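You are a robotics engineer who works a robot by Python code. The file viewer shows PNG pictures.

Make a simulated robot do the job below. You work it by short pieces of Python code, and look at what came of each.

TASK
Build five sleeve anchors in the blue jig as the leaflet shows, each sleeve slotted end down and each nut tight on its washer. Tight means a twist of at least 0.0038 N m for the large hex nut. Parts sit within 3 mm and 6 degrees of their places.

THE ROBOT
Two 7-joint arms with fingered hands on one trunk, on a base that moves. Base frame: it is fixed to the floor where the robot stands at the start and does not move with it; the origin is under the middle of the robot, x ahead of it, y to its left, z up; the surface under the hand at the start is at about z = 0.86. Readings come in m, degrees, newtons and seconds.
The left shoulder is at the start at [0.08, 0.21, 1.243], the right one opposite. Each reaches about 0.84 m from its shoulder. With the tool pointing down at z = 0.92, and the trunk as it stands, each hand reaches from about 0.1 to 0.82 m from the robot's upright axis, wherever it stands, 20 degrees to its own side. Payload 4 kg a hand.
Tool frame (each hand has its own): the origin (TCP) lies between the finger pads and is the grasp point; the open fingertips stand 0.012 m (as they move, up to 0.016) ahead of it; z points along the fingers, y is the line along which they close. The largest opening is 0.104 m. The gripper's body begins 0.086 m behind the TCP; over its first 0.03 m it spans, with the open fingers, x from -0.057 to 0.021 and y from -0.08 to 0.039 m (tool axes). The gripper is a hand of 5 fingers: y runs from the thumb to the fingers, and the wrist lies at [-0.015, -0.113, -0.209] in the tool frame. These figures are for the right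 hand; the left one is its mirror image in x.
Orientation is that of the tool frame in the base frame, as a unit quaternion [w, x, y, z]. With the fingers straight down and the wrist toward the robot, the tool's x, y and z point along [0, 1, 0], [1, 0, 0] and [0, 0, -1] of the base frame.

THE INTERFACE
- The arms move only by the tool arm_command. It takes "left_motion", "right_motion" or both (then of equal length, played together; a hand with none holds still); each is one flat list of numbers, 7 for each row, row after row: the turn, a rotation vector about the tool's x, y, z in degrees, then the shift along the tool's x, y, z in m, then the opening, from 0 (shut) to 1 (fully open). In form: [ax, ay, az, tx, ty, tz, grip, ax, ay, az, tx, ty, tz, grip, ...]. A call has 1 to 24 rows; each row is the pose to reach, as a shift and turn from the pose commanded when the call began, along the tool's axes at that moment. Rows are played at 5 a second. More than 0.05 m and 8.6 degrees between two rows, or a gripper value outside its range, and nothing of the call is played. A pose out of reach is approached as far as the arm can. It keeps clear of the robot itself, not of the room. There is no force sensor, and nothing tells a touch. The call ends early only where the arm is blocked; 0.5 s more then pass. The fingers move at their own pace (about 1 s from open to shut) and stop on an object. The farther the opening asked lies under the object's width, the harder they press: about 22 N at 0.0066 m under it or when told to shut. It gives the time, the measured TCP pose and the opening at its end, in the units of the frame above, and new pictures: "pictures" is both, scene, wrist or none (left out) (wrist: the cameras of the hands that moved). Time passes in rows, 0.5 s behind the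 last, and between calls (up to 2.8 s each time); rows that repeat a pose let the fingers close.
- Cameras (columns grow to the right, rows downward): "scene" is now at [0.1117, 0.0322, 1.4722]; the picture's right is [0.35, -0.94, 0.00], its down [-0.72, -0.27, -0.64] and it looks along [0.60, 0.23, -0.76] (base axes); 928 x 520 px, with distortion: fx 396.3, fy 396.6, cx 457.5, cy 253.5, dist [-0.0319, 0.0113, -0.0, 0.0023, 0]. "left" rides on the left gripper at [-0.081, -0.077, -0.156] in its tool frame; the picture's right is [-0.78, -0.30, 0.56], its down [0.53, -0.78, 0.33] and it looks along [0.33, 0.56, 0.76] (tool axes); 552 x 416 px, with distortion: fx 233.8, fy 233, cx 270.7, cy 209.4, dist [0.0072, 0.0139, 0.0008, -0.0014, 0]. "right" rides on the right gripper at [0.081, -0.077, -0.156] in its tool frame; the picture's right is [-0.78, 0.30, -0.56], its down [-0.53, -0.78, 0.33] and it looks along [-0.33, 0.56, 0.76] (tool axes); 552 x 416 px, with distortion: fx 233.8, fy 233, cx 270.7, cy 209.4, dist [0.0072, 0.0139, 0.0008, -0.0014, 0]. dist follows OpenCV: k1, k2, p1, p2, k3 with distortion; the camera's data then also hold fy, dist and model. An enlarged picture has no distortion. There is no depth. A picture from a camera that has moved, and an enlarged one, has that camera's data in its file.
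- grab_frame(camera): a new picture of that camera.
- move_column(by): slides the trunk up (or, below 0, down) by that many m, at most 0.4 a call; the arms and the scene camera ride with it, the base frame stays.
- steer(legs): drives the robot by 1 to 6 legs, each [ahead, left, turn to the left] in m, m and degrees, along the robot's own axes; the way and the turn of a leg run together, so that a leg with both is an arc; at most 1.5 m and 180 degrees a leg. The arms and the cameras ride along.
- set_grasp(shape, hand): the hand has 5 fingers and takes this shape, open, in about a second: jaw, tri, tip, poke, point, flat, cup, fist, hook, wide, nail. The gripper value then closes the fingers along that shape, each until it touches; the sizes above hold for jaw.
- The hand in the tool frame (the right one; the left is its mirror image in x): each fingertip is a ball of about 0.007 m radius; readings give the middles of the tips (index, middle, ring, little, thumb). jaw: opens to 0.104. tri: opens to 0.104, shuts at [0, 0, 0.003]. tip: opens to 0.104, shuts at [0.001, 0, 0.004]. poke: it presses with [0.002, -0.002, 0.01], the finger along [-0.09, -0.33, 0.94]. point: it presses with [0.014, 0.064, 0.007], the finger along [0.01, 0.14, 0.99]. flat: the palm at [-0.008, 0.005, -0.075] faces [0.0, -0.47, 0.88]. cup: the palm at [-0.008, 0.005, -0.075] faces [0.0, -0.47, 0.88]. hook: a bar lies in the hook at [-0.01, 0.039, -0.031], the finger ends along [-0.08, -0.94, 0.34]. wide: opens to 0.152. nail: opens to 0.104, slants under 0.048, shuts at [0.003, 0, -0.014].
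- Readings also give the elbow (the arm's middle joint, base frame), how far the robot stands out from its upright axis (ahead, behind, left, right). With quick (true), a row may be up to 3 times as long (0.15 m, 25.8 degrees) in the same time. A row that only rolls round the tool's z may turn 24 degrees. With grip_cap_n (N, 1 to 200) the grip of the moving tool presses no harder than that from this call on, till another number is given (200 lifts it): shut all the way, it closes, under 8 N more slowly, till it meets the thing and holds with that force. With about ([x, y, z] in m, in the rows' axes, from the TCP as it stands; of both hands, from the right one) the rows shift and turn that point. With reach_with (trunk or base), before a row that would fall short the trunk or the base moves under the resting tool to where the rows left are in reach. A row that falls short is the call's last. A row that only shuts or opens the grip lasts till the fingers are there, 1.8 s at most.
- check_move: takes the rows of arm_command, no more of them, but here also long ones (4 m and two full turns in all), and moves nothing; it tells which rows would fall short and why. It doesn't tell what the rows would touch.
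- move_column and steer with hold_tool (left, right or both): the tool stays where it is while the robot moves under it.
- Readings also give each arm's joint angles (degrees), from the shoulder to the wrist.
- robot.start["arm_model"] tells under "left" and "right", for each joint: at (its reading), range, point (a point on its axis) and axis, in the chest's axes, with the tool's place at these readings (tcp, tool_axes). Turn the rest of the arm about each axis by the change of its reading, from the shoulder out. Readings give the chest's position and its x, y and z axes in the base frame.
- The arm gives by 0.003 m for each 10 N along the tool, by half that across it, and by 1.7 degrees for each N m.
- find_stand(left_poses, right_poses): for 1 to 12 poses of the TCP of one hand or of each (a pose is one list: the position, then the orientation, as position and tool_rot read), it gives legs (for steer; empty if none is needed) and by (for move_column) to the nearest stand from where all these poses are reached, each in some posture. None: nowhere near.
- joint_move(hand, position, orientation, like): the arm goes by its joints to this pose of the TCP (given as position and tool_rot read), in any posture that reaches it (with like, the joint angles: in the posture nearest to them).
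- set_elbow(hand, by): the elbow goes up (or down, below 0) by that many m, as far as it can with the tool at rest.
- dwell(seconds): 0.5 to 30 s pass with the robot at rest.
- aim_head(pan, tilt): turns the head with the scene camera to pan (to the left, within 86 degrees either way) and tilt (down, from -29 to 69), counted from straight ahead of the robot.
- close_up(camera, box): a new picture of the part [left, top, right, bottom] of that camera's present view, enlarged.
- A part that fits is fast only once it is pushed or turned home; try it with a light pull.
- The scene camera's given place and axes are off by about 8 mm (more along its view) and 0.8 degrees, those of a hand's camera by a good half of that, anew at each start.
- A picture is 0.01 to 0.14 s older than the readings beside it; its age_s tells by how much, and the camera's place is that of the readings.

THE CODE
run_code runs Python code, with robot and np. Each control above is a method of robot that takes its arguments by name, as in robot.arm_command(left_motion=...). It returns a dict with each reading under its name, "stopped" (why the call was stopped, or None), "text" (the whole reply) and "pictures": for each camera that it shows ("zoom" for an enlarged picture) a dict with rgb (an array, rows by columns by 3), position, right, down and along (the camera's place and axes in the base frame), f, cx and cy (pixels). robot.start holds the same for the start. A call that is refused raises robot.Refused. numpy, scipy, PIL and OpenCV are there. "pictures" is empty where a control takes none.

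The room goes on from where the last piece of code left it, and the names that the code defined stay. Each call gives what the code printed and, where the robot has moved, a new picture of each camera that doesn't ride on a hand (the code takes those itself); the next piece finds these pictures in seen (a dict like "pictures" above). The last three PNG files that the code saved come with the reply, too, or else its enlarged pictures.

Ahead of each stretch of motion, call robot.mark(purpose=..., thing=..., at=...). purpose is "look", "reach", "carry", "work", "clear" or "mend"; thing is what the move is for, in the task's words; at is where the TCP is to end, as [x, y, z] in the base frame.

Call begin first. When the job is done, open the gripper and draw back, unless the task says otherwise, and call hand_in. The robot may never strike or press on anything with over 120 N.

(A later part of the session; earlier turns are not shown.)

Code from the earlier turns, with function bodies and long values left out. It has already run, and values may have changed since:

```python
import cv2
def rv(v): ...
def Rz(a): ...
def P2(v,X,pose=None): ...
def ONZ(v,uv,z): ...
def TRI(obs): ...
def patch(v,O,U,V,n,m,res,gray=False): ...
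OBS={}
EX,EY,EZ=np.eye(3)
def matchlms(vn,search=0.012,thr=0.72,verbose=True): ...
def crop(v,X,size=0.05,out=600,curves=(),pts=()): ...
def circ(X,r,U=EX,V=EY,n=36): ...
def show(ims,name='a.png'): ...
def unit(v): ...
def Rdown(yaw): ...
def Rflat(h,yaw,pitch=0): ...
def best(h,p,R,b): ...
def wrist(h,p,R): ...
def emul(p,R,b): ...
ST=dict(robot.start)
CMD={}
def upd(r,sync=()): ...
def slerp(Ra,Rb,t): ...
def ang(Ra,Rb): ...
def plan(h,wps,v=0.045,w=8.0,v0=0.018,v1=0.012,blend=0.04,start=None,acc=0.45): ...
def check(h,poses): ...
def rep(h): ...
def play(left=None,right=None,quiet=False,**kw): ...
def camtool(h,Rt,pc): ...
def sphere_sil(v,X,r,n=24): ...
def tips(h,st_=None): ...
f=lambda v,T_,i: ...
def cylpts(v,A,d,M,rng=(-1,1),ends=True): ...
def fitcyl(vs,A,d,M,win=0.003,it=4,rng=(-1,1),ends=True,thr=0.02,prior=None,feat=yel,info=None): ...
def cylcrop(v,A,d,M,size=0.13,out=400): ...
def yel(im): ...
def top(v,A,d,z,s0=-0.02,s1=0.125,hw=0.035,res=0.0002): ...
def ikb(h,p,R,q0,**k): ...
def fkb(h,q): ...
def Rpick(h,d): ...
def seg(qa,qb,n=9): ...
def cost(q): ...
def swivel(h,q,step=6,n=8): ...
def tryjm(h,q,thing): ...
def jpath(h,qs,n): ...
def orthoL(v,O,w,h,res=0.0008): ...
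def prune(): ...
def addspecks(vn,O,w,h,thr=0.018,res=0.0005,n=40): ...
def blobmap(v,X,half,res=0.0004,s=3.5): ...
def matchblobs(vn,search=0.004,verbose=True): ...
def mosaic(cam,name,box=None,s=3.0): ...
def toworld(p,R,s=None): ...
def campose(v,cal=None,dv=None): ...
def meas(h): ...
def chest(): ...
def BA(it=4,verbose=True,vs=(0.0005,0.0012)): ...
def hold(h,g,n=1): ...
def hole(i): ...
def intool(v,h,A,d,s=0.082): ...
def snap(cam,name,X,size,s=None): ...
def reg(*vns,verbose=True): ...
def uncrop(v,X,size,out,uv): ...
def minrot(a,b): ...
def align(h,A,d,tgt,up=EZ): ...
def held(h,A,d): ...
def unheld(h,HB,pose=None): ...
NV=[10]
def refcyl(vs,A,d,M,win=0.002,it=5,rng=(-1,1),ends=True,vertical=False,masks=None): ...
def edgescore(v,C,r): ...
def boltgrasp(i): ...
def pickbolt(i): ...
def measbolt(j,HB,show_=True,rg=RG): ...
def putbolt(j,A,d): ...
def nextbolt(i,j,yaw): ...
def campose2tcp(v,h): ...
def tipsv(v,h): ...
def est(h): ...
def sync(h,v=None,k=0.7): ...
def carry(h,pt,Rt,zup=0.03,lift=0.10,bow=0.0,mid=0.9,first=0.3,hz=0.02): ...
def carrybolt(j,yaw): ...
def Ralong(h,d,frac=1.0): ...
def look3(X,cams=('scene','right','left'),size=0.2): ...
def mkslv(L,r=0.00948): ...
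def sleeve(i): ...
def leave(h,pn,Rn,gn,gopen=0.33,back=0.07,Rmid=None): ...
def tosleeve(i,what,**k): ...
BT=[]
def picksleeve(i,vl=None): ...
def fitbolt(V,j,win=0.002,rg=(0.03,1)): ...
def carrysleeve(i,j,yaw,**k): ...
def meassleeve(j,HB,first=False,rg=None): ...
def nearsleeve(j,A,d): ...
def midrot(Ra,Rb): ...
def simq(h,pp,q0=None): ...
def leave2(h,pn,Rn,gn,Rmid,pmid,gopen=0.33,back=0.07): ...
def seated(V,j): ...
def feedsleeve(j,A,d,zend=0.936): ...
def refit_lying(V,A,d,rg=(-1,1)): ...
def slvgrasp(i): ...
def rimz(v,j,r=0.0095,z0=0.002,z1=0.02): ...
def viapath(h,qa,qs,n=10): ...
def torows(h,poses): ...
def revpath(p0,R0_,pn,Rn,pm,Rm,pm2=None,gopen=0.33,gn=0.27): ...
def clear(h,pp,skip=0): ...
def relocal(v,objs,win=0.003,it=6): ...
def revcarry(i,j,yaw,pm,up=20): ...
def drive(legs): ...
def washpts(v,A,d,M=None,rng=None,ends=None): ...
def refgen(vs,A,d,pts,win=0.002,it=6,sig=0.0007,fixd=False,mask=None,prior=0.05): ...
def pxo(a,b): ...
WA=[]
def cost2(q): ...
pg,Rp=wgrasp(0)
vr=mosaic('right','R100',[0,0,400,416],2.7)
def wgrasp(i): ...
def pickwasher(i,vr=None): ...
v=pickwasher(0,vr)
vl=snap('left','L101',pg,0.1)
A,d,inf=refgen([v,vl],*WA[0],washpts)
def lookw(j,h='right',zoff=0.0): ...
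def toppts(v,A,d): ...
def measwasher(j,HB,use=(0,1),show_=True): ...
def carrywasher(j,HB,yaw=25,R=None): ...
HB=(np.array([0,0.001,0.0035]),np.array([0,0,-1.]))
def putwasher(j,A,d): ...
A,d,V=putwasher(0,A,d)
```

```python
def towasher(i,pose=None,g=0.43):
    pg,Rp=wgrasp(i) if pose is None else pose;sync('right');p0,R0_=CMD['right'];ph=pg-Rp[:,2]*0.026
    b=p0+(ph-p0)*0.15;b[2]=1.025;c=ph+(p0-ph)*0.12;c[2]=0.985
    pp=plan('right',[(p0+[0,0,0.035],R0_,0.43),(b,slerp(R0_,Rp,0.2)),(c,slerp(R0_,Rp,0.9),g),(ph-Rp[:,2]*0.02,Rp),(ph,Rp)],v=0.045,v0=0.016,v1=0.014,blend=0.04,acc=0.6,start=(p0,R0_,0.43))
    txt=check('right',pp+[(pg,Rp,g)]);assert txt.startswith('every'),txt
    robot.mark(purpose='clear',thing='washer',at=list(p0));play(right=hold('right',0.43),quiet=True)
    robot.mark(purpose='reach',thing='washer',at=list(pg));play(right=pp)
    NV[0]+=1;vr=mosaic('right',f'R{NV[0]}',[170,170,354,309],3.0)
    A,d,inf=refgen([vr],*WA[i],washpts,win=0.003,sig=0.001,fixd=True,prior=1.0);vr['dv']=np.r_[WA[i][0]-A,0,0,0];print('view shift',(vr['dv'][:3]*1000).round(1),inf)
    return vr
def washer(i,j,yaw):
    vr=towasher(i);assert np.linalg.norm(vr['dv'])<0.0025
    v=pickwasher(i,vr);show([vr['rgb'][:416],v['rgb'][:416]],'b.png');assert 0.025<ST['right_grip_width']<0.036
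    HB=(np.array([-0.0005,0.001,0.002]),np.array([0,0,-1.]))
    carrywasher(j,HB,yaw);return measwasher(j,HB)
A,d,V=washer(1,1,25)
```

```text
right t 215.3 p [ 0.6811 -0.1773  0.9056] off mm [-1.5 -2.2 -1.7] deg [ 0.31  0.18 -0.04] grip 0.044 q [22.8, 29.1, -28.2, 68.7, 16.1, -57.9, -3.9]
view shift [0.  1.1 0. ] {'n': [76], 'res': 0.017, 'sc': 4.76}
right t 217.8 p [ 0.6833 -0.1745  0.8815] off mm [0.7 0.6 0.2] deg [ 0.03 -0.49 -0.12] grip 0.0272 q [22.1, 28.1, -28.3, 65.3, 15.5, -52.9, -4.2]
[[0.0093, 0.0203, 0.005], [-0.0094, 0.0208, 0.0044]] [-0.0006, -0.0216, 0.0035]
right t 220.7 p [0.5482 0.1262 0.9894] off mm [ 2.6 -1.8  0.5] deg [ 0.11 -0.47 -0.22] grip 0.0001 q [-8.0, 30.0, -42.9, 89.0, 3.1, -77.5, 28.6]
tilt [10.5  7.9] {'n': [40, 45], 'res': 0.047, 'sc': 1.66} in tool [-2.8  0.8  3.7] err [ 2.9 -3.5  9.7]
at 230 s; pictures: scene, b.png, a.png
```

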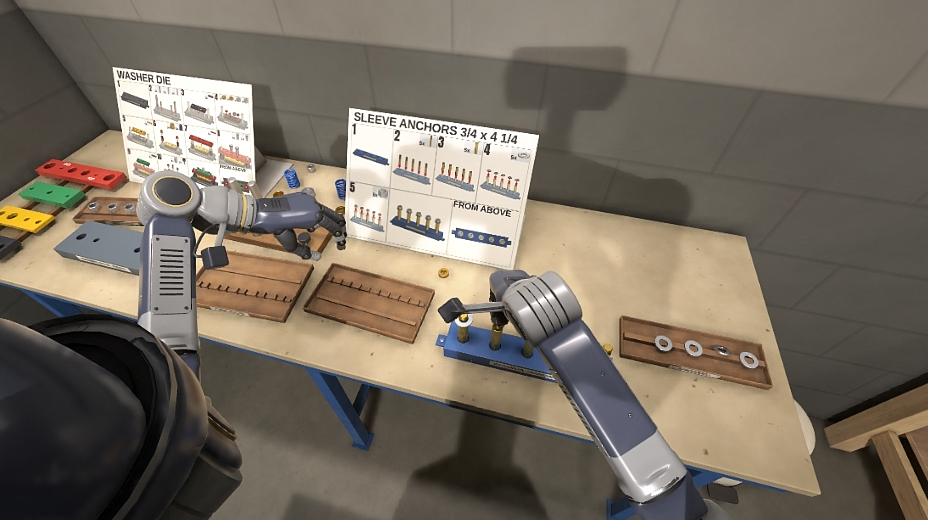

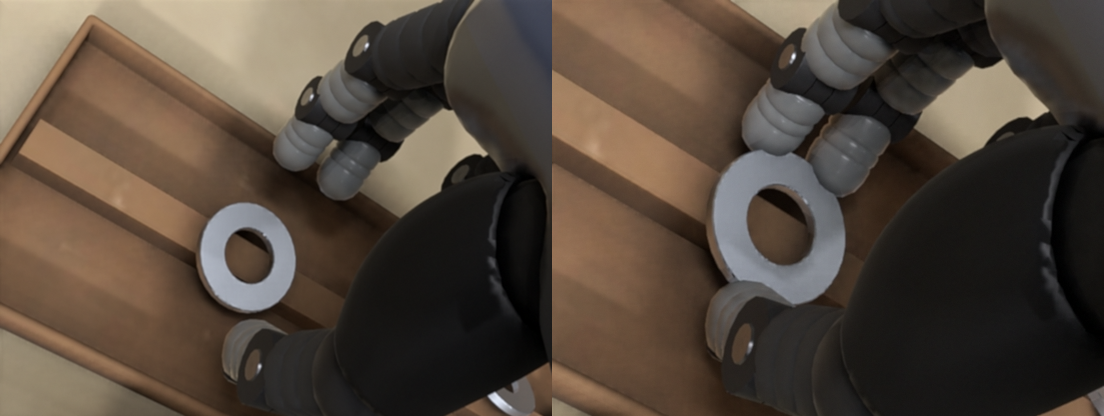

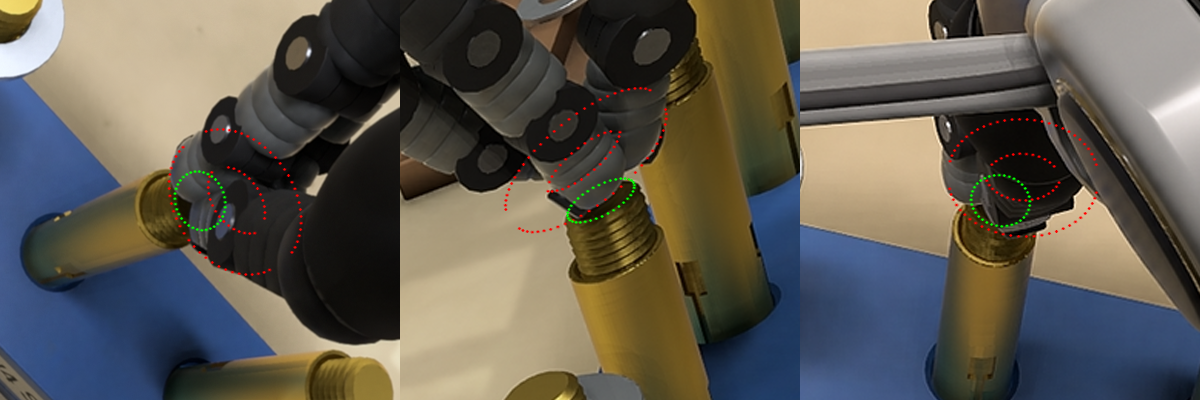

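```python
vs=mosaic('scene','S110',[620,300,775,387],6);vl=snap('left','L110',[0.69,-0.22,0.878],0.2,6);reg('S110','L110',verbose=False)
X=np.array([0.69,-0.22,0.879]);show([[patch(vs,X,-EY,-EX,900,300,0.00033)]],'b.png')
C0=ONZ(vs,P2(vs,WA[1][0]),0.879);bb=[]
for dx in(-0.004,0,0.004):
  for dy in(-0.004,0,0.004):
    for t in(-15,0,15):
        try: bb.append(refgen([vs,vl],C0+[dx,dy,0],rv([0,t,0])@EZ,washpts,win=0.003,sig=0.001))
        except Exception: pass
bb.sort(key=lambda x:-x[2]['sc']);print(bb[0],bb[0][0]-WA[1][0])
for i in(2,3,4): A,d,inf=refgen([vs,vl],*WA[i],washpts);print(i,A-WA[i][0],d,inf)
show([crop(v,WA[1][0],0.07,450,[washpts(v,*bb[0][:2])[0]]) for v in(vs,vl)])
```

```text
(array([ 0.6804, -0.177 ,  0.8772]), array([-0.0068,  0.0019,  1.    ]), {'n': [76, 40], 'res': 0.016, 'sc': 3.61}) [-0.0028 -0.0018 -0.0021]
2 [-0.0008  0.0004  0.001 ] [-0.0008  0.0036  1.    ] {'n': [76, 25], 'res': 0.023, 'sc': 3.19}
3 [ 0.0023 -0.0016 -0.0032] [0.514  0.0668 0.8552] {'n': [77, 27], 'res': 0.017, 'sc': 2.8}
4 [ 0.0009 -0.0007 -0.0013] [-0.0055  0.0032  1.    ] {'n': [76, 0], 'res': 0.016, 'sc': 2.41}
at 236 s; pictures: b.png, a.png
```

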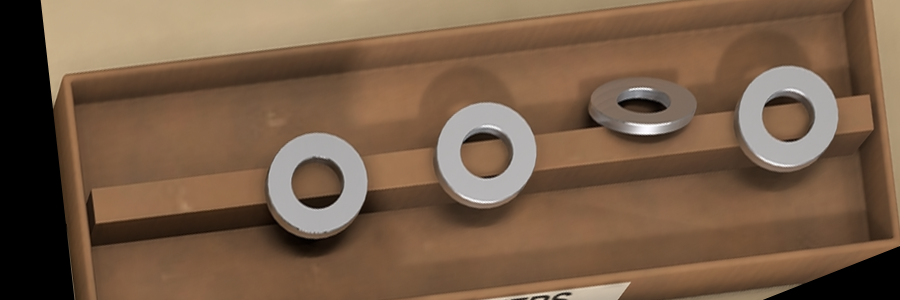

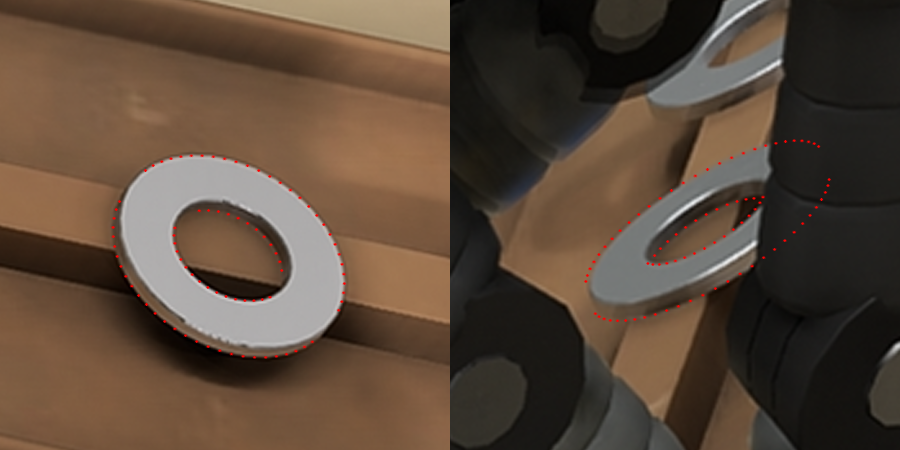

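```python
WA[1]=(ONZ(vs,P2(vs,bb[0][0]),0.8793),EZ);print(WA[1])
def wgrasp(i): return WA[i][0]+[-0.0006,0,0.0],Rdown(6.8)
pg,Rp=wgrasp(1);sync('right');p0,R0_=CMD['right'];ph=pg+[0,0,0.026];b=p0+(ph-p0)*0.15;b[2]=1.02;c=ph+(p0-ph)*0.12;c[2]=0.985
pp=plan('right',[(p0+[0,0,0.02],R0_,0.1),(b,slerp(R0_,Rp,0.2),0.43),(c,slerp(R0_,Rp,0.9)),(ph+[0,0,0.02],Rp),(ph,Rp)],v=0.045,v0=0.016,v1=0.014,blend=0.04,acc=0.6)
robot.mark(purpose='mend',thing='washer',at=list(pg));play(right=pp)
def downto(i,pose=None):
    pg,Rp=wgrasp(i) if pose is None else pose;NV[0]+=1;vr=mosaic('right',f'R{NV[0]}',[0,0,400,416],2.7);reg(vr['name'],verbose=False);print('dv',(vr.get('dv',np.zeros(6))[:3]*1000).round(1),sum(k[0]==vr['name'] for k in OBS))
    sync('right',vr);play(right=plan('right',[(pg,Rp)],v=0.012,v0=0.01,v1=0.005))
    v=mosaic('right',f'R{NV[0]}b',[210,195,348,299],4.0);vl=snap('left',f'L{NV[0]}',pg,0.15,5);reg(vl['name'],verbose=False)
    tr,p,R=tipsv(v,'right');print('tcp',p,'tips',tr[[0,1,4],2])
    show([crop(x,pg,0.09,500,[washpts(x,*WA[i])[0]]+[sphere_sil(x,X,0.007) for X in tr[[0,1,4]]]) for x in(v,vl)])
downto(1)
```

```text
(array([ 0.6789, -0.1762,  0.8793]), array([0., 0., 1.]))
right t 240.5 p [ 0.679  -0.1743  0.9053] off mm [0.7 1.9 0. ] deg [-0.32 -0.02  0.04] grip 0.0423 q [22.7, 28.3, -28.4, 69.8, 15.0, -58.0, -3.5]
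dv [ 0.5 -0.1  0.7] 10
right t 241.6 p [ 0.6779 -0.1765  0.8815] off mm [-0.4 -0.3  2.2] deg [0.14 0.33 0.04] grip 0.0422 q [23.8, 28.0, -30.4, 65.7, 16.3, -53.5, -3.9]
tcp [ 0.6779 -0.1767  0.8813] tips [0.8767 0.8773 0.8788]
at 242 s; pictures: scene, a.png
```

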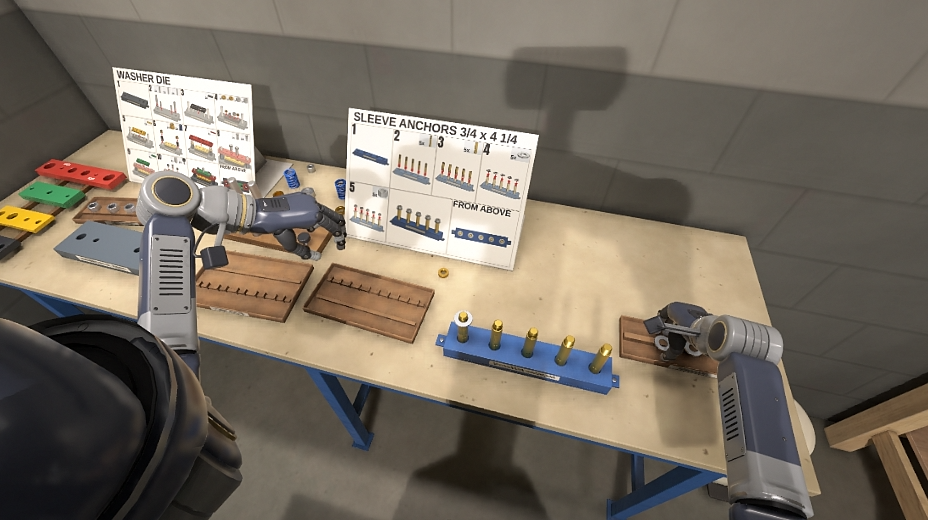

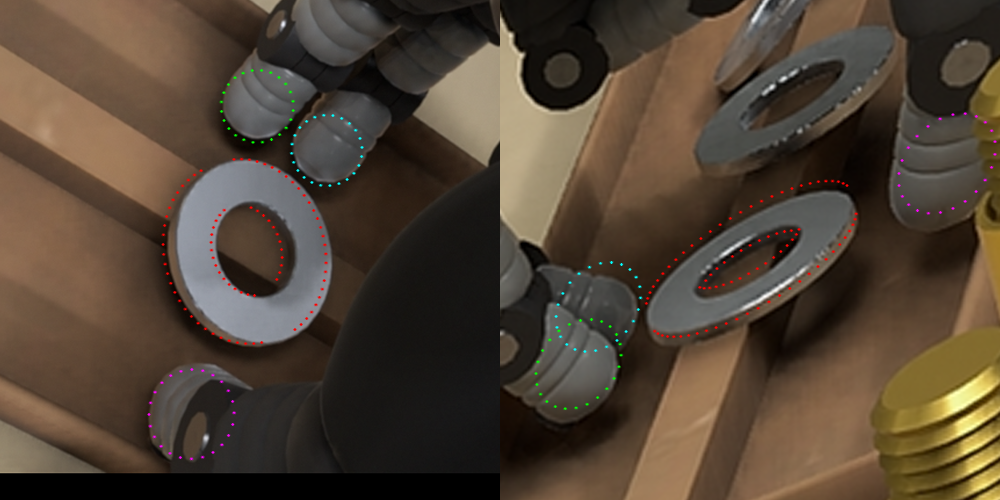

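```python
p0,R0_=CMD['right'];p1=p0-[0,0,0.002]
play(right=[(p0,R0_,0.37),(p1,R0_,0.37)]);print(est('right')[0])
play(right=[(p1,R0_,0.0)],grip_cap_n=8);print(ST['right_fingertips'],est('right')[0])
v=mosaic('right','R112',[210,195,348,299],4.0);vl=snap('left','L112',pg,0.15,5)
show([crop(x,pg,0.09,500) for x in(v,vl)])
```

```text
right t 242.5 p [ 0.6783 -0.1774  0.8794] off mm [ 0.  -1.2  2.1] deg [0.14 0.33 0.04] grip 0.0377 q [23.8, 27.9, -30.4, 65.2, 16.3, -53.0, -4.1]
[ 0.6776 -0.1777  0.8775]
right t 243.6 p [ 0.6785 -0.1773  0.8796] off mm [ 0.2 -1.1  2.3] deg [0.14 0.33 0.04] grip 0.022 q [23.8, 27.9, -30.4, 65.3, 16.3, -53.0, -4.1]
[[0.0087, 0.0128, 0.0047], [-0.0087, 0.0163, 0.0045], [-0.0253, -0.0069, -0.057], [-0.0353, -0.0085, -0.0625], [0.0, -0.0199, 0.0029]] [ 0.6777 -0.1776  0.8778]
at 244 s; pictures: scene, a.png
```

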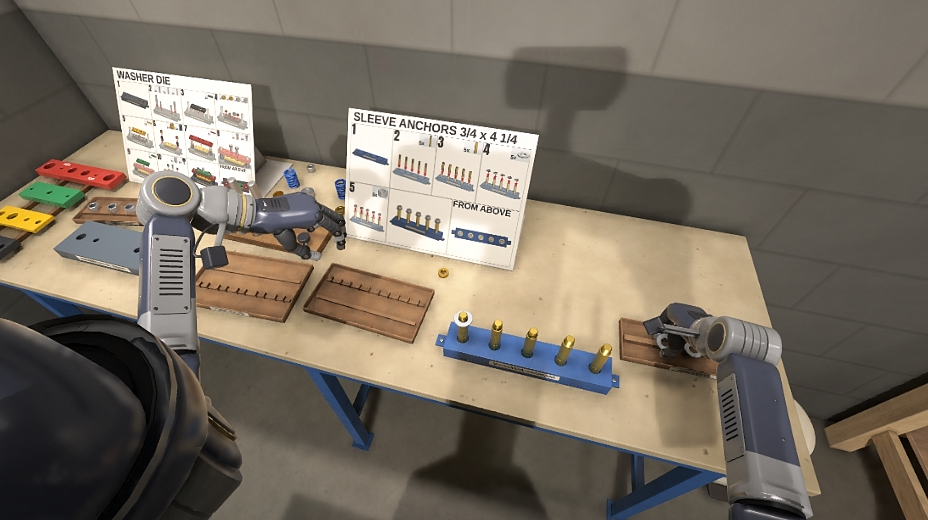

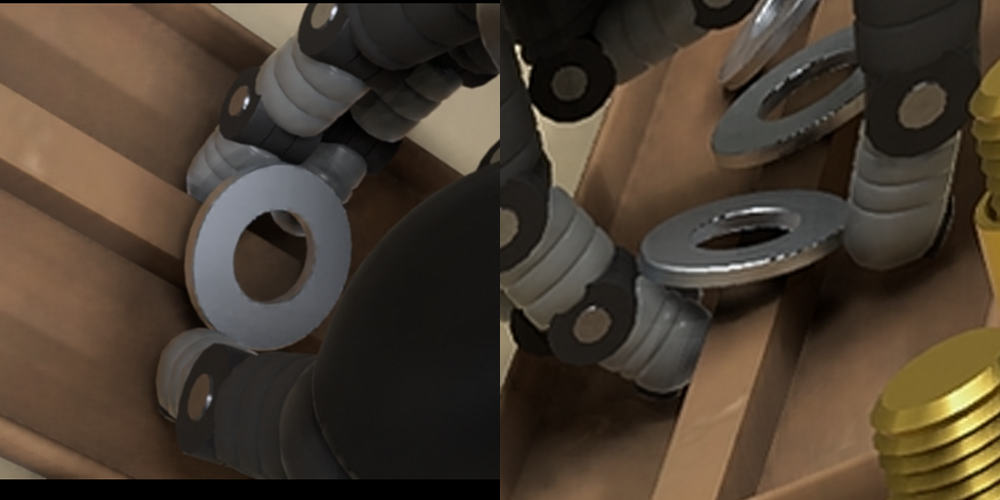

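```python
p0,R0_=CMD['right'];robot.mark(purpose='mend',thing='washer',at=list(p0+[0,0,0.02]))
play(right=[(p0,R0_,0.25)]);print(ST['right_fingertips'])
v1=mosaic('right','R113',[210,195,348,299],4.0);vl1=snap('left','L113',pg,0.15,5)
show([crop(x,pg,0.09,500) for x in(v1,vl1)])
```

```text
right t 244.6 p [ 0.6785 -0.1773  0.8797] off mm [ 0.2 -1.1  2.4] deg [0.14 0.33 0.04] grip 0.0261 q [23.8, 28.0, -30.4, 65.3, 16.3, -53.0, -4.1]
[[0.01, 0.02, 0.004], [-0.009, 0.0197, 0.0036], [-0.0242, -0.0076, -0.0549], [-0.0353, -0.0085, -0.0625], [0.0, -0.0211, 0.0029]]
at 245 s; pictures: scene, a.png
```

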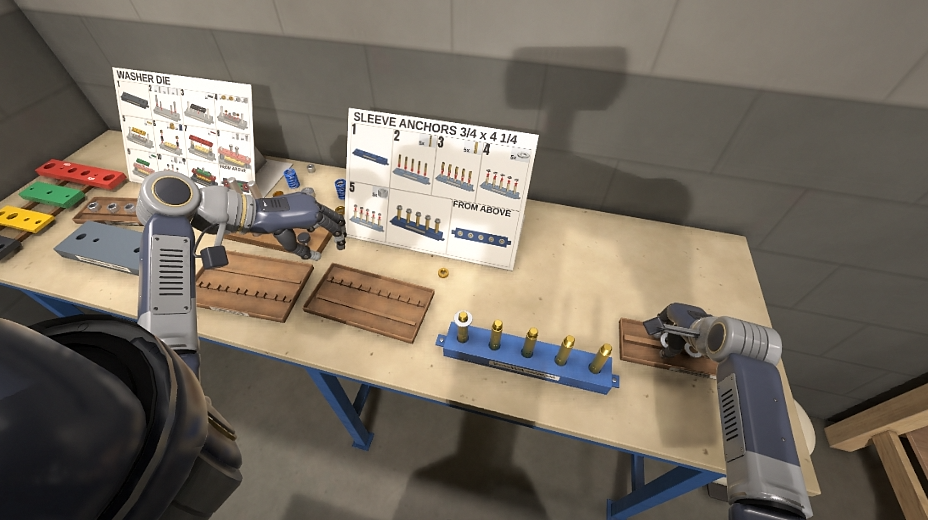

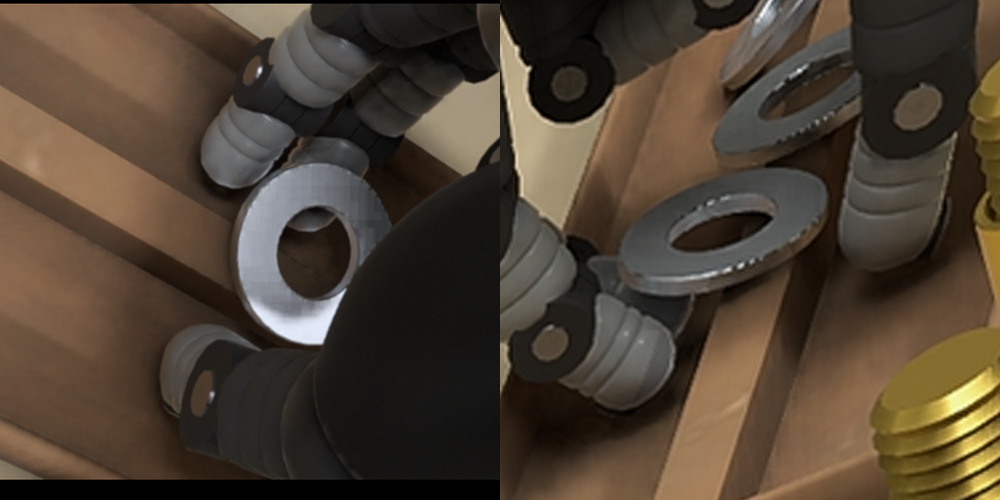

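```python
vs1=snap('scene','S113',pg,0.2,6)
vl1['dv']=np.zeros(6);vl1['name']='L113'
A2,_,inf=refgen([vl1],WA[2][0],EZ,washpts,fixd=True,prior=1.0,win=0.003,sig=0.001);print('shift by washer 3',A2-WA[2][0],inf)
c0=TRI([(v1,uncrop(v1,pg,.09,500,(318,252))),(vl1,uncrop(vl1,pg,.09,500,(222,222)))]);print(c0)
bb=[refgen([v1,vl1],c0[0],rv([tx,ty,0])@EZ,washpts,win=0.003,sig=0.001) for tx in(-10,0,10) for ty in(-25,-15,-5)]
A,d,inf=max(bb,key=lambda x:x[2]['sc']);print(A,d,inf,intool(v1,'right',A,d,0))
RD=np.array([np.cos(np.radians(6.8)),np.sin(np.radians(6.8)),0])
def railoff(X): return (np.array(X)-RAIL0)@RD
e1=ONZ(vs,P2(vs,np.array([0.69,-0.22,0.879])-EY*(96-449.5)*0.00033-EX*(190-149.5)*0.00033),0.8764);e2=ONZ(vs,P2(vs,np.array([0.69,-0.22,0.879])-EY*(94-449.5)*0.00033-EX*(224-149.5)*0.00033),0.8764)
RAIL0=(e1+e2)/2;print(RAIL0,(e1-e2)@RD,[round(railoff(w[0])*1000,1) for w in WA],railoff(A))
rl=lambda o,z=0.8764:np.array([RAIL0+RD*o+np.cross(RD,EZ)*t+[0,0,z-0.8764] for t in np.arange(0,0.2,0.003)])
show([crop(x,pg,0.12,450,[washpts(x,A,d)[0],rl(0.0057),rl(-0.0057)]) for x in(v1,vl1,vs1)])
```

```text
shift by washer 3 [-0.0028 -0.0005 -0.0017] {'n': [53], 'res': 0.018, 'sc': 2.13}
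(array([ 0.6865, -0.1883,  0.8803]), array([0.0002, 0.0002]))
[ 0.6865 -0.1882  0.8802] [-0.2882 -0.0356  0.9569] {'n': [61, 73], 'res': 0.033, 'sc': 3.88} (array([-0.0115,  0.0075, -0.0025]), array([ 0.0013, -0.2947, -0.9556]))
[ 0.6728 -0.1036  0.8764] 0.011104178471353624 [np.float64(0.1), np.float64(-2.6), np.float64(1.0), np.float64(14.5), np.float64(1.1)] 0.003609034028951736
at 245 s; pictures: a.png
```

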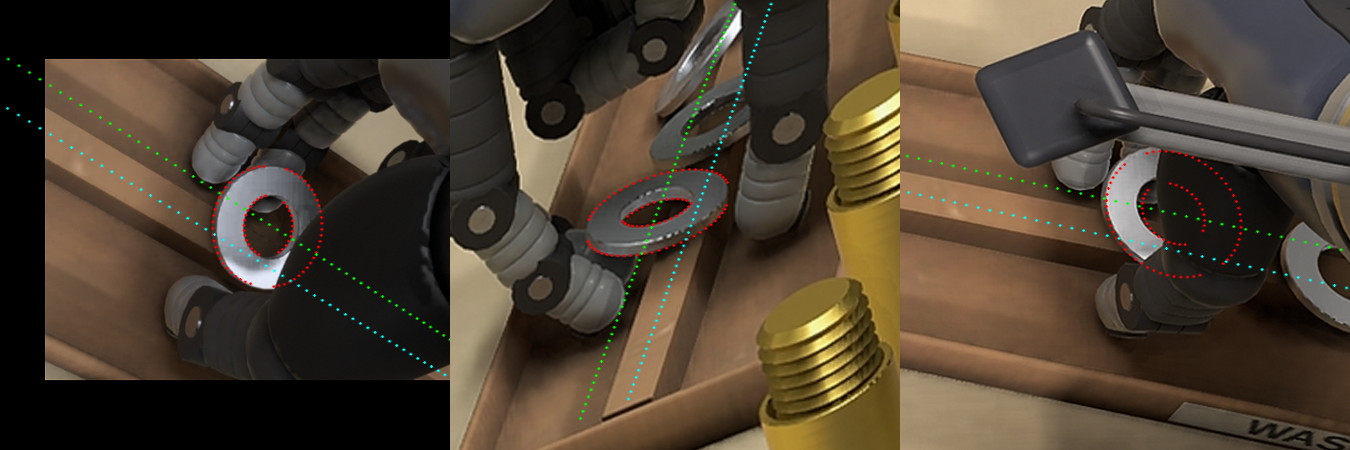

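```python
v1=mosaic('right','R114',[0,0,400,416],3.0);vl1=mosaic('left','L114',[240,0,520,260],5.0);vs1=mosaic('scene','S114',[440,200,830,440],5.5);reg('R114','L114','S114')
A,d,inf=refgen([v1,vl1,vs1],A,d,washpts,win=0.003,sig=0.001);print(A,d,inf,intool(v1,'right',A,d,0))
X=np.array([0.68,-0.17,0.8764])
im=[patch(v,X,-np.cross(EZ,RD),-RD,700,500,0.00025).copy() for v in(vs1,v1)]
for k in im:
    for o in(-0.0057,0.0057): y=int(249.5-(o-railoff(X))/0.00025);cv2.line(k,(0,y),(60,y),(0,255,0),1)
show(im)
```

```text
scene [ 5.9 -0.1 -4.5] [ 0.55 -0.46 -0.68] sd [0.2 0.3 0.3]
left [ 0.1 -5.7 10.3] [0.26 0.29 0.01] sd [0.2 0.2 0.2]
right [ 3.3  1.3 -5.2] [ 0.21 -0.65 -0.17] sd [0.2 0.2 0.3]
{'table': (0.8602, 0.0002), 'hole': (0.8944, 0.0002)} {0: ([-0.4, -0.1], -0.01), 2: ([-0.1, -0.3], 0.03)}
R114 9 med mm 0.12 dv [0.22 0.83 0.22] [ 0.038 -0.039  0.026]
L114 28 med mm 0.06 dv [-0.14  0.19  0.5 ] [-0.07  -0.009 -0.014]
S114 32 med mm 0.04 dv [0.09 0.11 0.11] [ 0.017  0.001 -0.027]
[ 0.6852 -0.1859  0.8828] [-0.2858 -0.0374  0.9576] {'n': [60, 73, 33], 'res': 0.018, 'sc': 3.51} (array([-0.0099,  0.0062, -0.0054]), array([-0.0003, -0.2916, -0.9566]))
at 245 s; pictures: a.png
```

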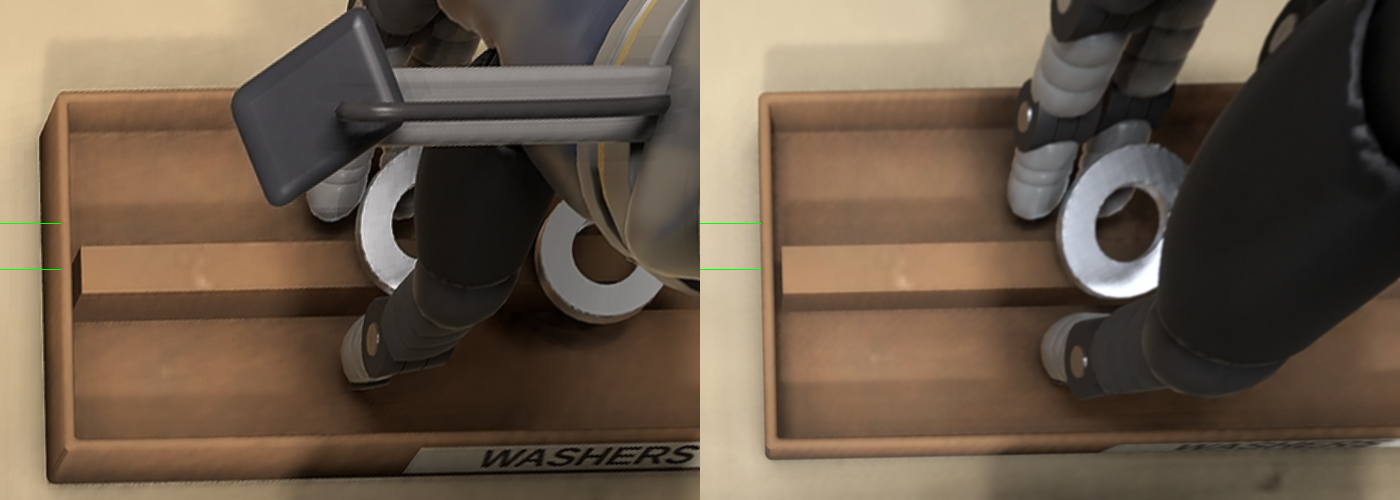

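```python
p0,R0_=CMD['right'];robot.mark(purpose='mend',thing='washer',at=list(p0-RD*0.007))
play(right=[(p0-RD*t,R0_,0.25) for t in(0.0025,0.005,0.007)])
v1=mosaic('right','R115',[210,195,348,299],4.0);vl2=snap('left','L115',pg,0.15,5);vs2=snap('scene','S115',pg,0.2,6)
for a_,b_ in((vl2,vl1),(vs2,vs1)): a_['dv']=b_['dv'].copy()
A,d,inf=refgen([v1,vl2,vs2],A-RD*0.006,d,washpts,win=0.004,sig=0.0012);print(A,d,inf,intool(v1,'right',A,d,0),railoff(A)+0.0052)
show([crop(x,pg,0.09,400,[washpts(x,A,d)[0]]) for x in(v1,vl2,vs2)])
```

```text
right t 245.6 p [ 0.6708 -0.1763  0.8791] off mm [-0.5  0.7  1.8] deg [0.14 0.33 0.04] grip 0.0259 q [24.5, 26.5, -30.4, 67.3, 15.8, -53.8, -4.3]
[ 0.678  -0.1864  0.8816] [-0.391  -0.0554  0.9187] {'n': [64, 75, 32], 'res': 0.032, 'sc': 3.3} (array([-0.0112,  0.0063, -0.0031]), array([-0.0059, -0.3985, -0.9171])) 0.0004981490589738794
at 246 s; pictures: scene, a.png
```

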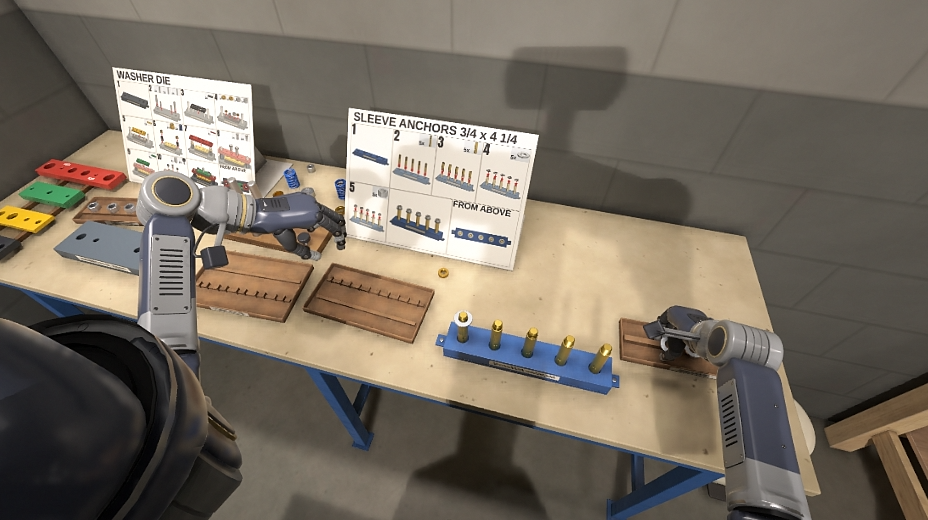

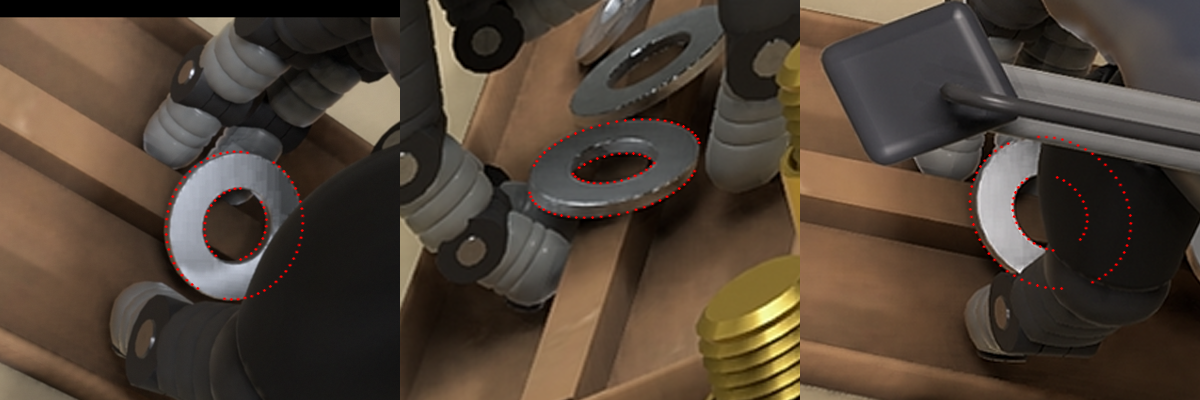

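```python
p0,R0_=CMD['right']
play(right=[(p0+RD*t,R0_,g) for t,g in((0.0015,0.29),(0.003,0.33),(0.0045,0.37),(0.006,0.41))])
def look_tray(X):
    NV[0]+=1;n=NV[0];V=[mosaic('right',f'R{n}',[0,0,400,416],3.0),mosaic('left',f'L{n}',[290,30,520,200],5.0),mosaic('scene',f'S{n}',[560,230,830,440],5.5)]
    reg(*[v['name'] for v in V],verbose=False);print('marks',[sum(k[0]==v['name'] for k in OBS) for v in V]);return V
NV[0]=120;V=look_tray(pg)
A,d,inf=refgen(V,[A[0]+0.002,A[1],0.8793],EZ,washpts,win=0.004,sig=0.0012,it=8);print(A,d,inf,intool(V[0],'right',A,d,0),railoff(A)+0.0052,tipsv(V[0],'right')[1])
show([crop(x,pg,0.09,400,[washpts(x,A,d)[0]]) for x in V])
```

```text
right t 246.7 p [ 0.6757 -0.1776  0.8785] off mm [-1.6 -1.3  1.2] deg [0.14 0.33 0.04] grip 0.041 q [23.9, 27.6, -30.3, 65.9, 16.2, -53.3, -4.1]
marks [9, 17, 16]
[ 0.6798 -0.1865  0.8791] [-0.006   0.0031  1.    ] {'n': [61, 75, 35], 'res': 0.015, 'sc': 3.51} (array([-0.0101,  0.0027, -0.001 ]), array([ 0.007 , -0.0096, -0.9999])) 0.002304727543154838 [ 0.6759 -0.1768  0.8781]
at 247 s; pictures: scene, a.png
```

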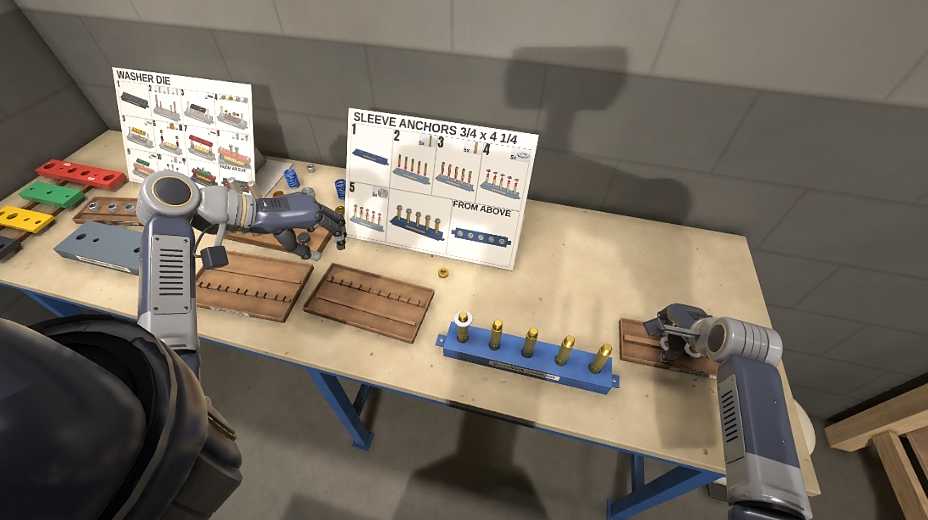

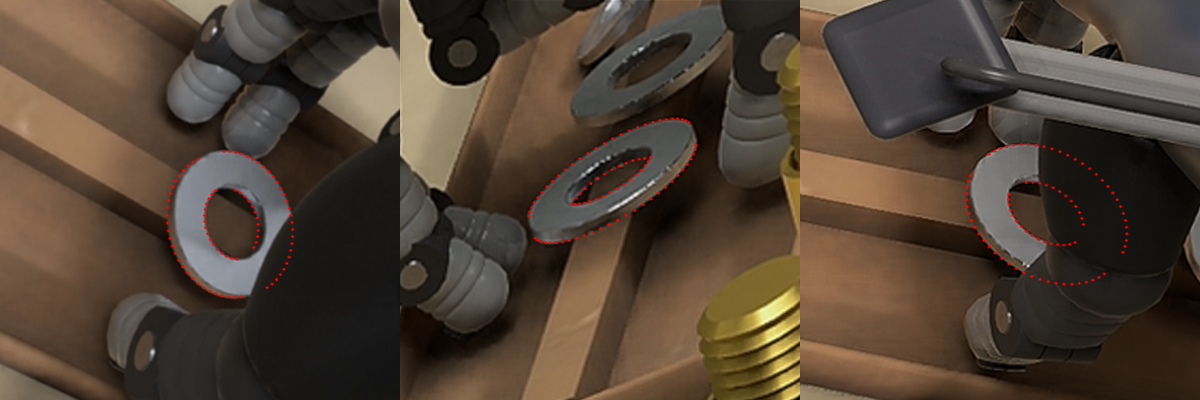

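```python
WT=np.array([0,0.0007,0.0015])
def centre(i,V,tol=0.0008,tries=2):
    for k in range(tries+1):
        A,d,inf=refgen(V,*WA[i],washpts,win=0.003,sig=0.001,fixd=True);WA[i]=(A,EZ);t=intool(V[0],'right',A,d,0)[0];print('washer in tool',(t*1000).round(1),inf)
        e=t-WT
        if (abs(e[2])<tol and np.linalg.norm(e[:2])<0.0022) or k==tries: break
        p0,R0_=CMD['right'];play(right=plan('right',[(p0+R0_@e,R0_)],v=0.006,v0=0.006,v1=0.005),quiet=True);V=look_tray(A)
    return V,abs(e[2])<0.0013
def closew():
    play(right=hold('right',0.24),grip_cap_n=8);print(ST['right_fingertips'][:2],ST['right_fingertips'][4])
    NV[0]+=1;v=mosaic('right',f'R{NV[0]}',[210,195,348,299],4.0);vl=snap('left',f'L{NV[0]}',CMD['right'][0],0.15,5)
    show([crop(x,CMD['right'][0],0.09,400) for x in(v,vl)],'b.png')
WA[1]=(A,EZ);robot.mark(purpose='reach',thing='washer',at=list(A))
V,ok=centre(1,V)
if ok: closew()
```

```text
washer in tool [-10.1   2.7  -1. ] {'n': [61, 75, 35], 'res': 0.019, 'sc': 3.49}
marks [9, 17, 15]
washer in tool [0.2 0.2 1.7] {'n': [73, 79, 58], 'res': 0.024, 'sc': 4.43}
right t 248.9 p [ 0.6807 -0.1866  0.8809] off mm [ 0.2 -0.5  1.1] deg [0.14 0.33 0.04] grip 0.0275 q [24.7, 28.5, -29.9, 65.1, 17.4, -53.5, -5.8]
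[[0.0081, 0.0201, 0.0042], [-0.0077, 0.0198, 0.0039]] [-0.0003, -0.0207, 0.0037]
at 249 s; pictures: scene, b.png
```

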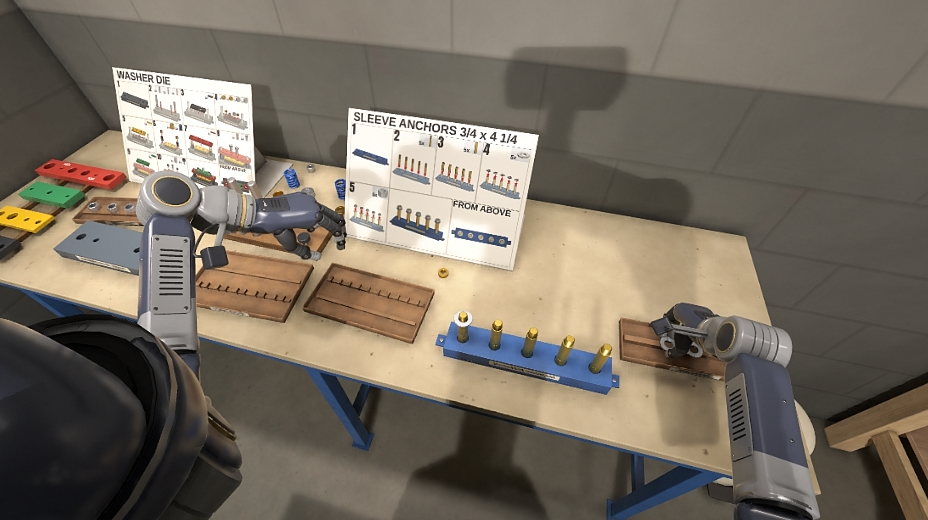

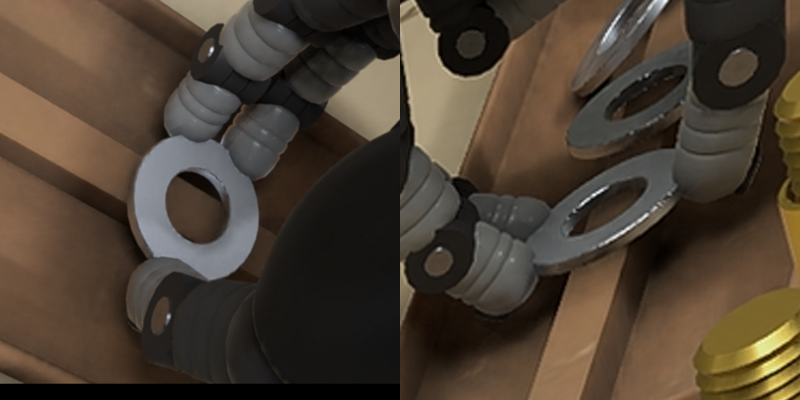

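```python
def liftcheck(thing='washer'):
    p0,R0_=CMD['right'];robot.mark(purpose='carry',thing=thing,at=list(p0+[0,0,0.025]))
    play(right=plan('right',[(p0+[0,0,0.025],R0_)],v=0.01,v0=0.004,v1=0.01),quiet=True)
    NV[0]+=1;v=mosaic('right',f'R{NV[0]}',[210,195,348,299],4.0);vl=snap('left',f'L{NV[0]}',CMD['right'][0],0.15,5)
    A,d=unheld('right',(WT,np.array([0,0,-1.])),tipsv(v,'right')[1:]);A,d,inf=refgen([v],A,d,washpts,win=0.003,sig=0.001,prior=0.5)
    t=intool(v,'right',A,d,0);print(ST['right_grip_width'],(t[0]*1000).round(1),t[1].round(2),inf)
    show([crop(x,CMD['right'][0],0.09,400,[washpts(x,A,d)[0]]) for x in(v,vl)],'b.png');return inf['sc']>3 and np.linalg.norm(t[0]-WT)<0.005,t
ok,HB=liftcheck()
def carrywasher(j,HB,yaw=25,R=None):
    p0,R0_=CMD['right'];Rt=Rdown(yaw) if R is None else R;pt=BT[j]+[0,0,0.011]-Rt@HB[0];b=p0+(pt-p0)*0.15;b[2]=1.0;c=pt+(p0-pt)*0.25;c[2]=1.025
    pp=plan('right',[(b,slerp(R0_,Rt,0.3)),(c,slerp(R0_,Rt,0.9)),(pt+[0,0,0.018],Rt),(pt,Rt)],v=0.04,v0=0.014,v1=0.01,blend=0.04,acc=0.5)
    txt=check('right',pp);assert txt.startswith('every'),txt
    robot.mark(purpose='carry',thing='washer',at=list(pt));play(right=pp)
if ok:
    HB=(WT,np.array([0,0,-1.]));carrywasher(1,HB,25);A,d,V=measwasher(1,HB)
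```

```text
0.0264 [-0.1  1.2  2.8] [ 0.01  0.   -1.  ] {'n': [68], 'res': 0.009, 'sc': 4.44}
right t 253.3 p [0.5442 0.1265 0.9906] off mm [-1.9 -1.1  2.2] deg [0.22 0.13 0.35] grip 0.0285 q [-7.0, 30.6, -44.3, 89.3, 4.6, -77.9, 28.7]
tilt [-0.2  0.5] {'n': [68, 68], 'res': 0.03, 'sc': 3.69} in tool [0.1 0.9 1.2] err [-1.3 -0.2 13.5]
at 253 s; pictures: scene, b.png, a.png
```

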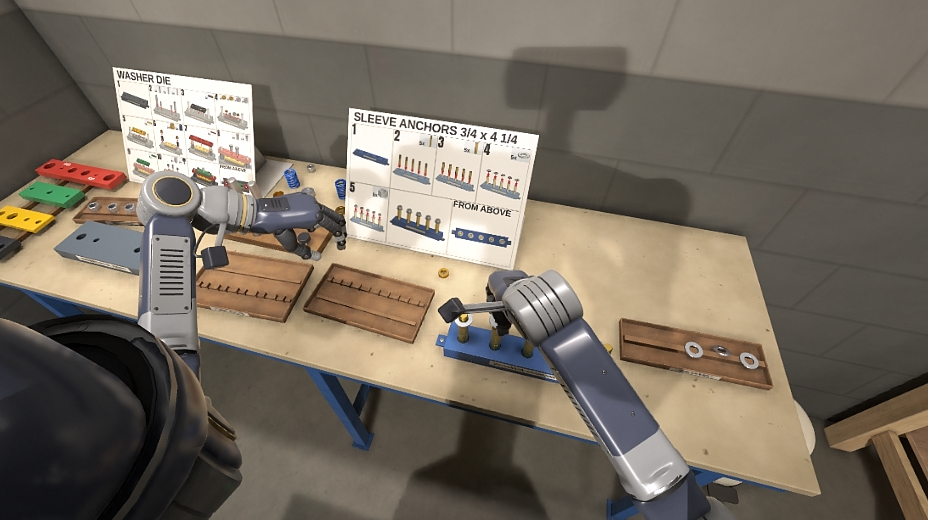

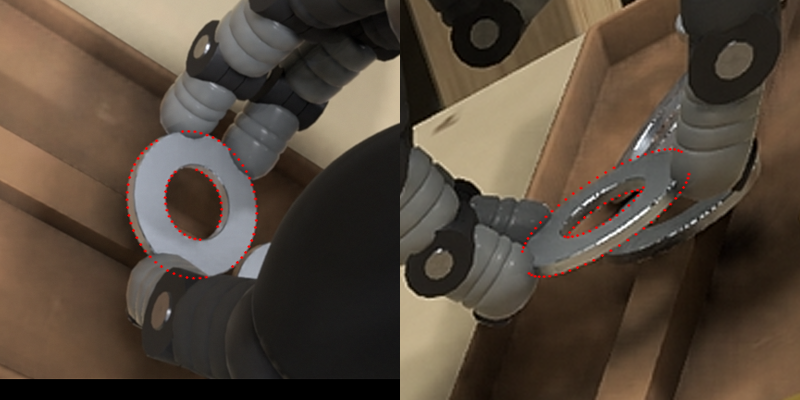

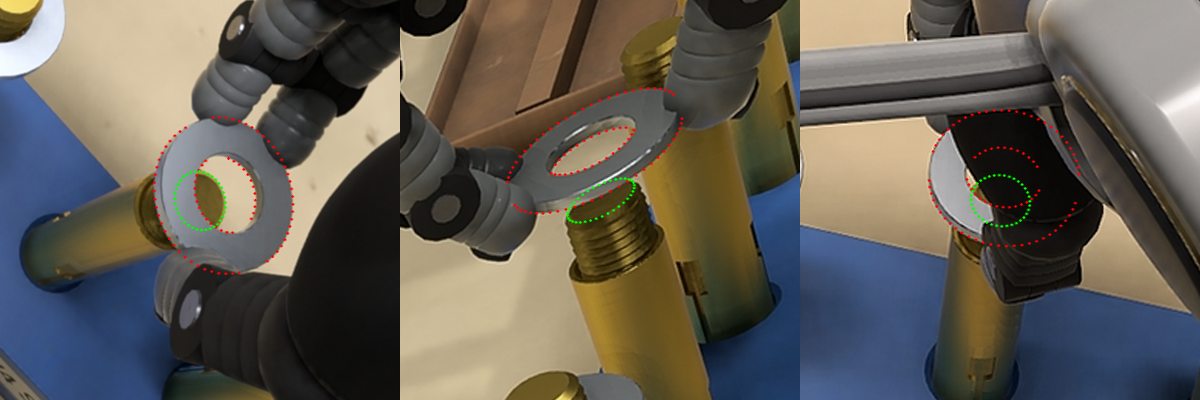

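```python
A,d,V=putwasher(1,A,d)
vs=mosaic('scene','S130',[620,300,775,387],6);reg('S130',verbose=False)
def refit_w(vs,i):
    z0=WA[i][0][2]
    bb=max([refgen([vs],WA[i][0]+RD*o,WA[i][1],washpts,win=0.003,sig=0.001,fixd=(i!=3),prior=0.3) for o in(-0.005,-0.0025,0,0.0025)],key=lambda x:x[2]['sc'])
    A=ONZ(vs,P2(vs,bb[0]),z0);print(i,((A-WA[i][0])*1000).round(1),bb[1:]);WA[i]=(A,bb[1] if i==3 else EZ)
for i in(2,3,4): refit_w(vs,i)
show([crop(vs,WA[3][0],0.17,600,[washpts(vs,*WA[i])[0] for i in(2,3,4)])[150:450]],'b.png')
```

```text
right t 255.0 p [0.5461 0.1277 0.9684] off mm [0.1 0.3 1.3] deg [-0.08  0.12 -0.5 ] grip 0.0285 q [-6.8, 28.5, -44.4, 86.6, 3.4, -73.6, 29.0]
tilt [ 4.4 -4. ] {'n': [58, 52], 'res': 0.037, 'sc': 2.28} in tool [-0.4  1.2  0.6] err [ 1.  -0.1 -9.5]
2 [-3.7 -0.5  0. ] (array([-0., -0.,  1.]), {'n': [76], 'res': 0.017, 'sc': 4.82})
3 [-1.9  0.3  0. ] (array([0.4896, 0.0707, 0.8691]), {'n': [74], 'res': 0.01, 'sc': 4.69})
4 [-1.7 -0.2  0. ] (array([-0., -0.,  1.]), {'n': [74], 'res': 0.014, 'sc': 4.76})
at 255 s; pictures: scene, a.png, b.png
```

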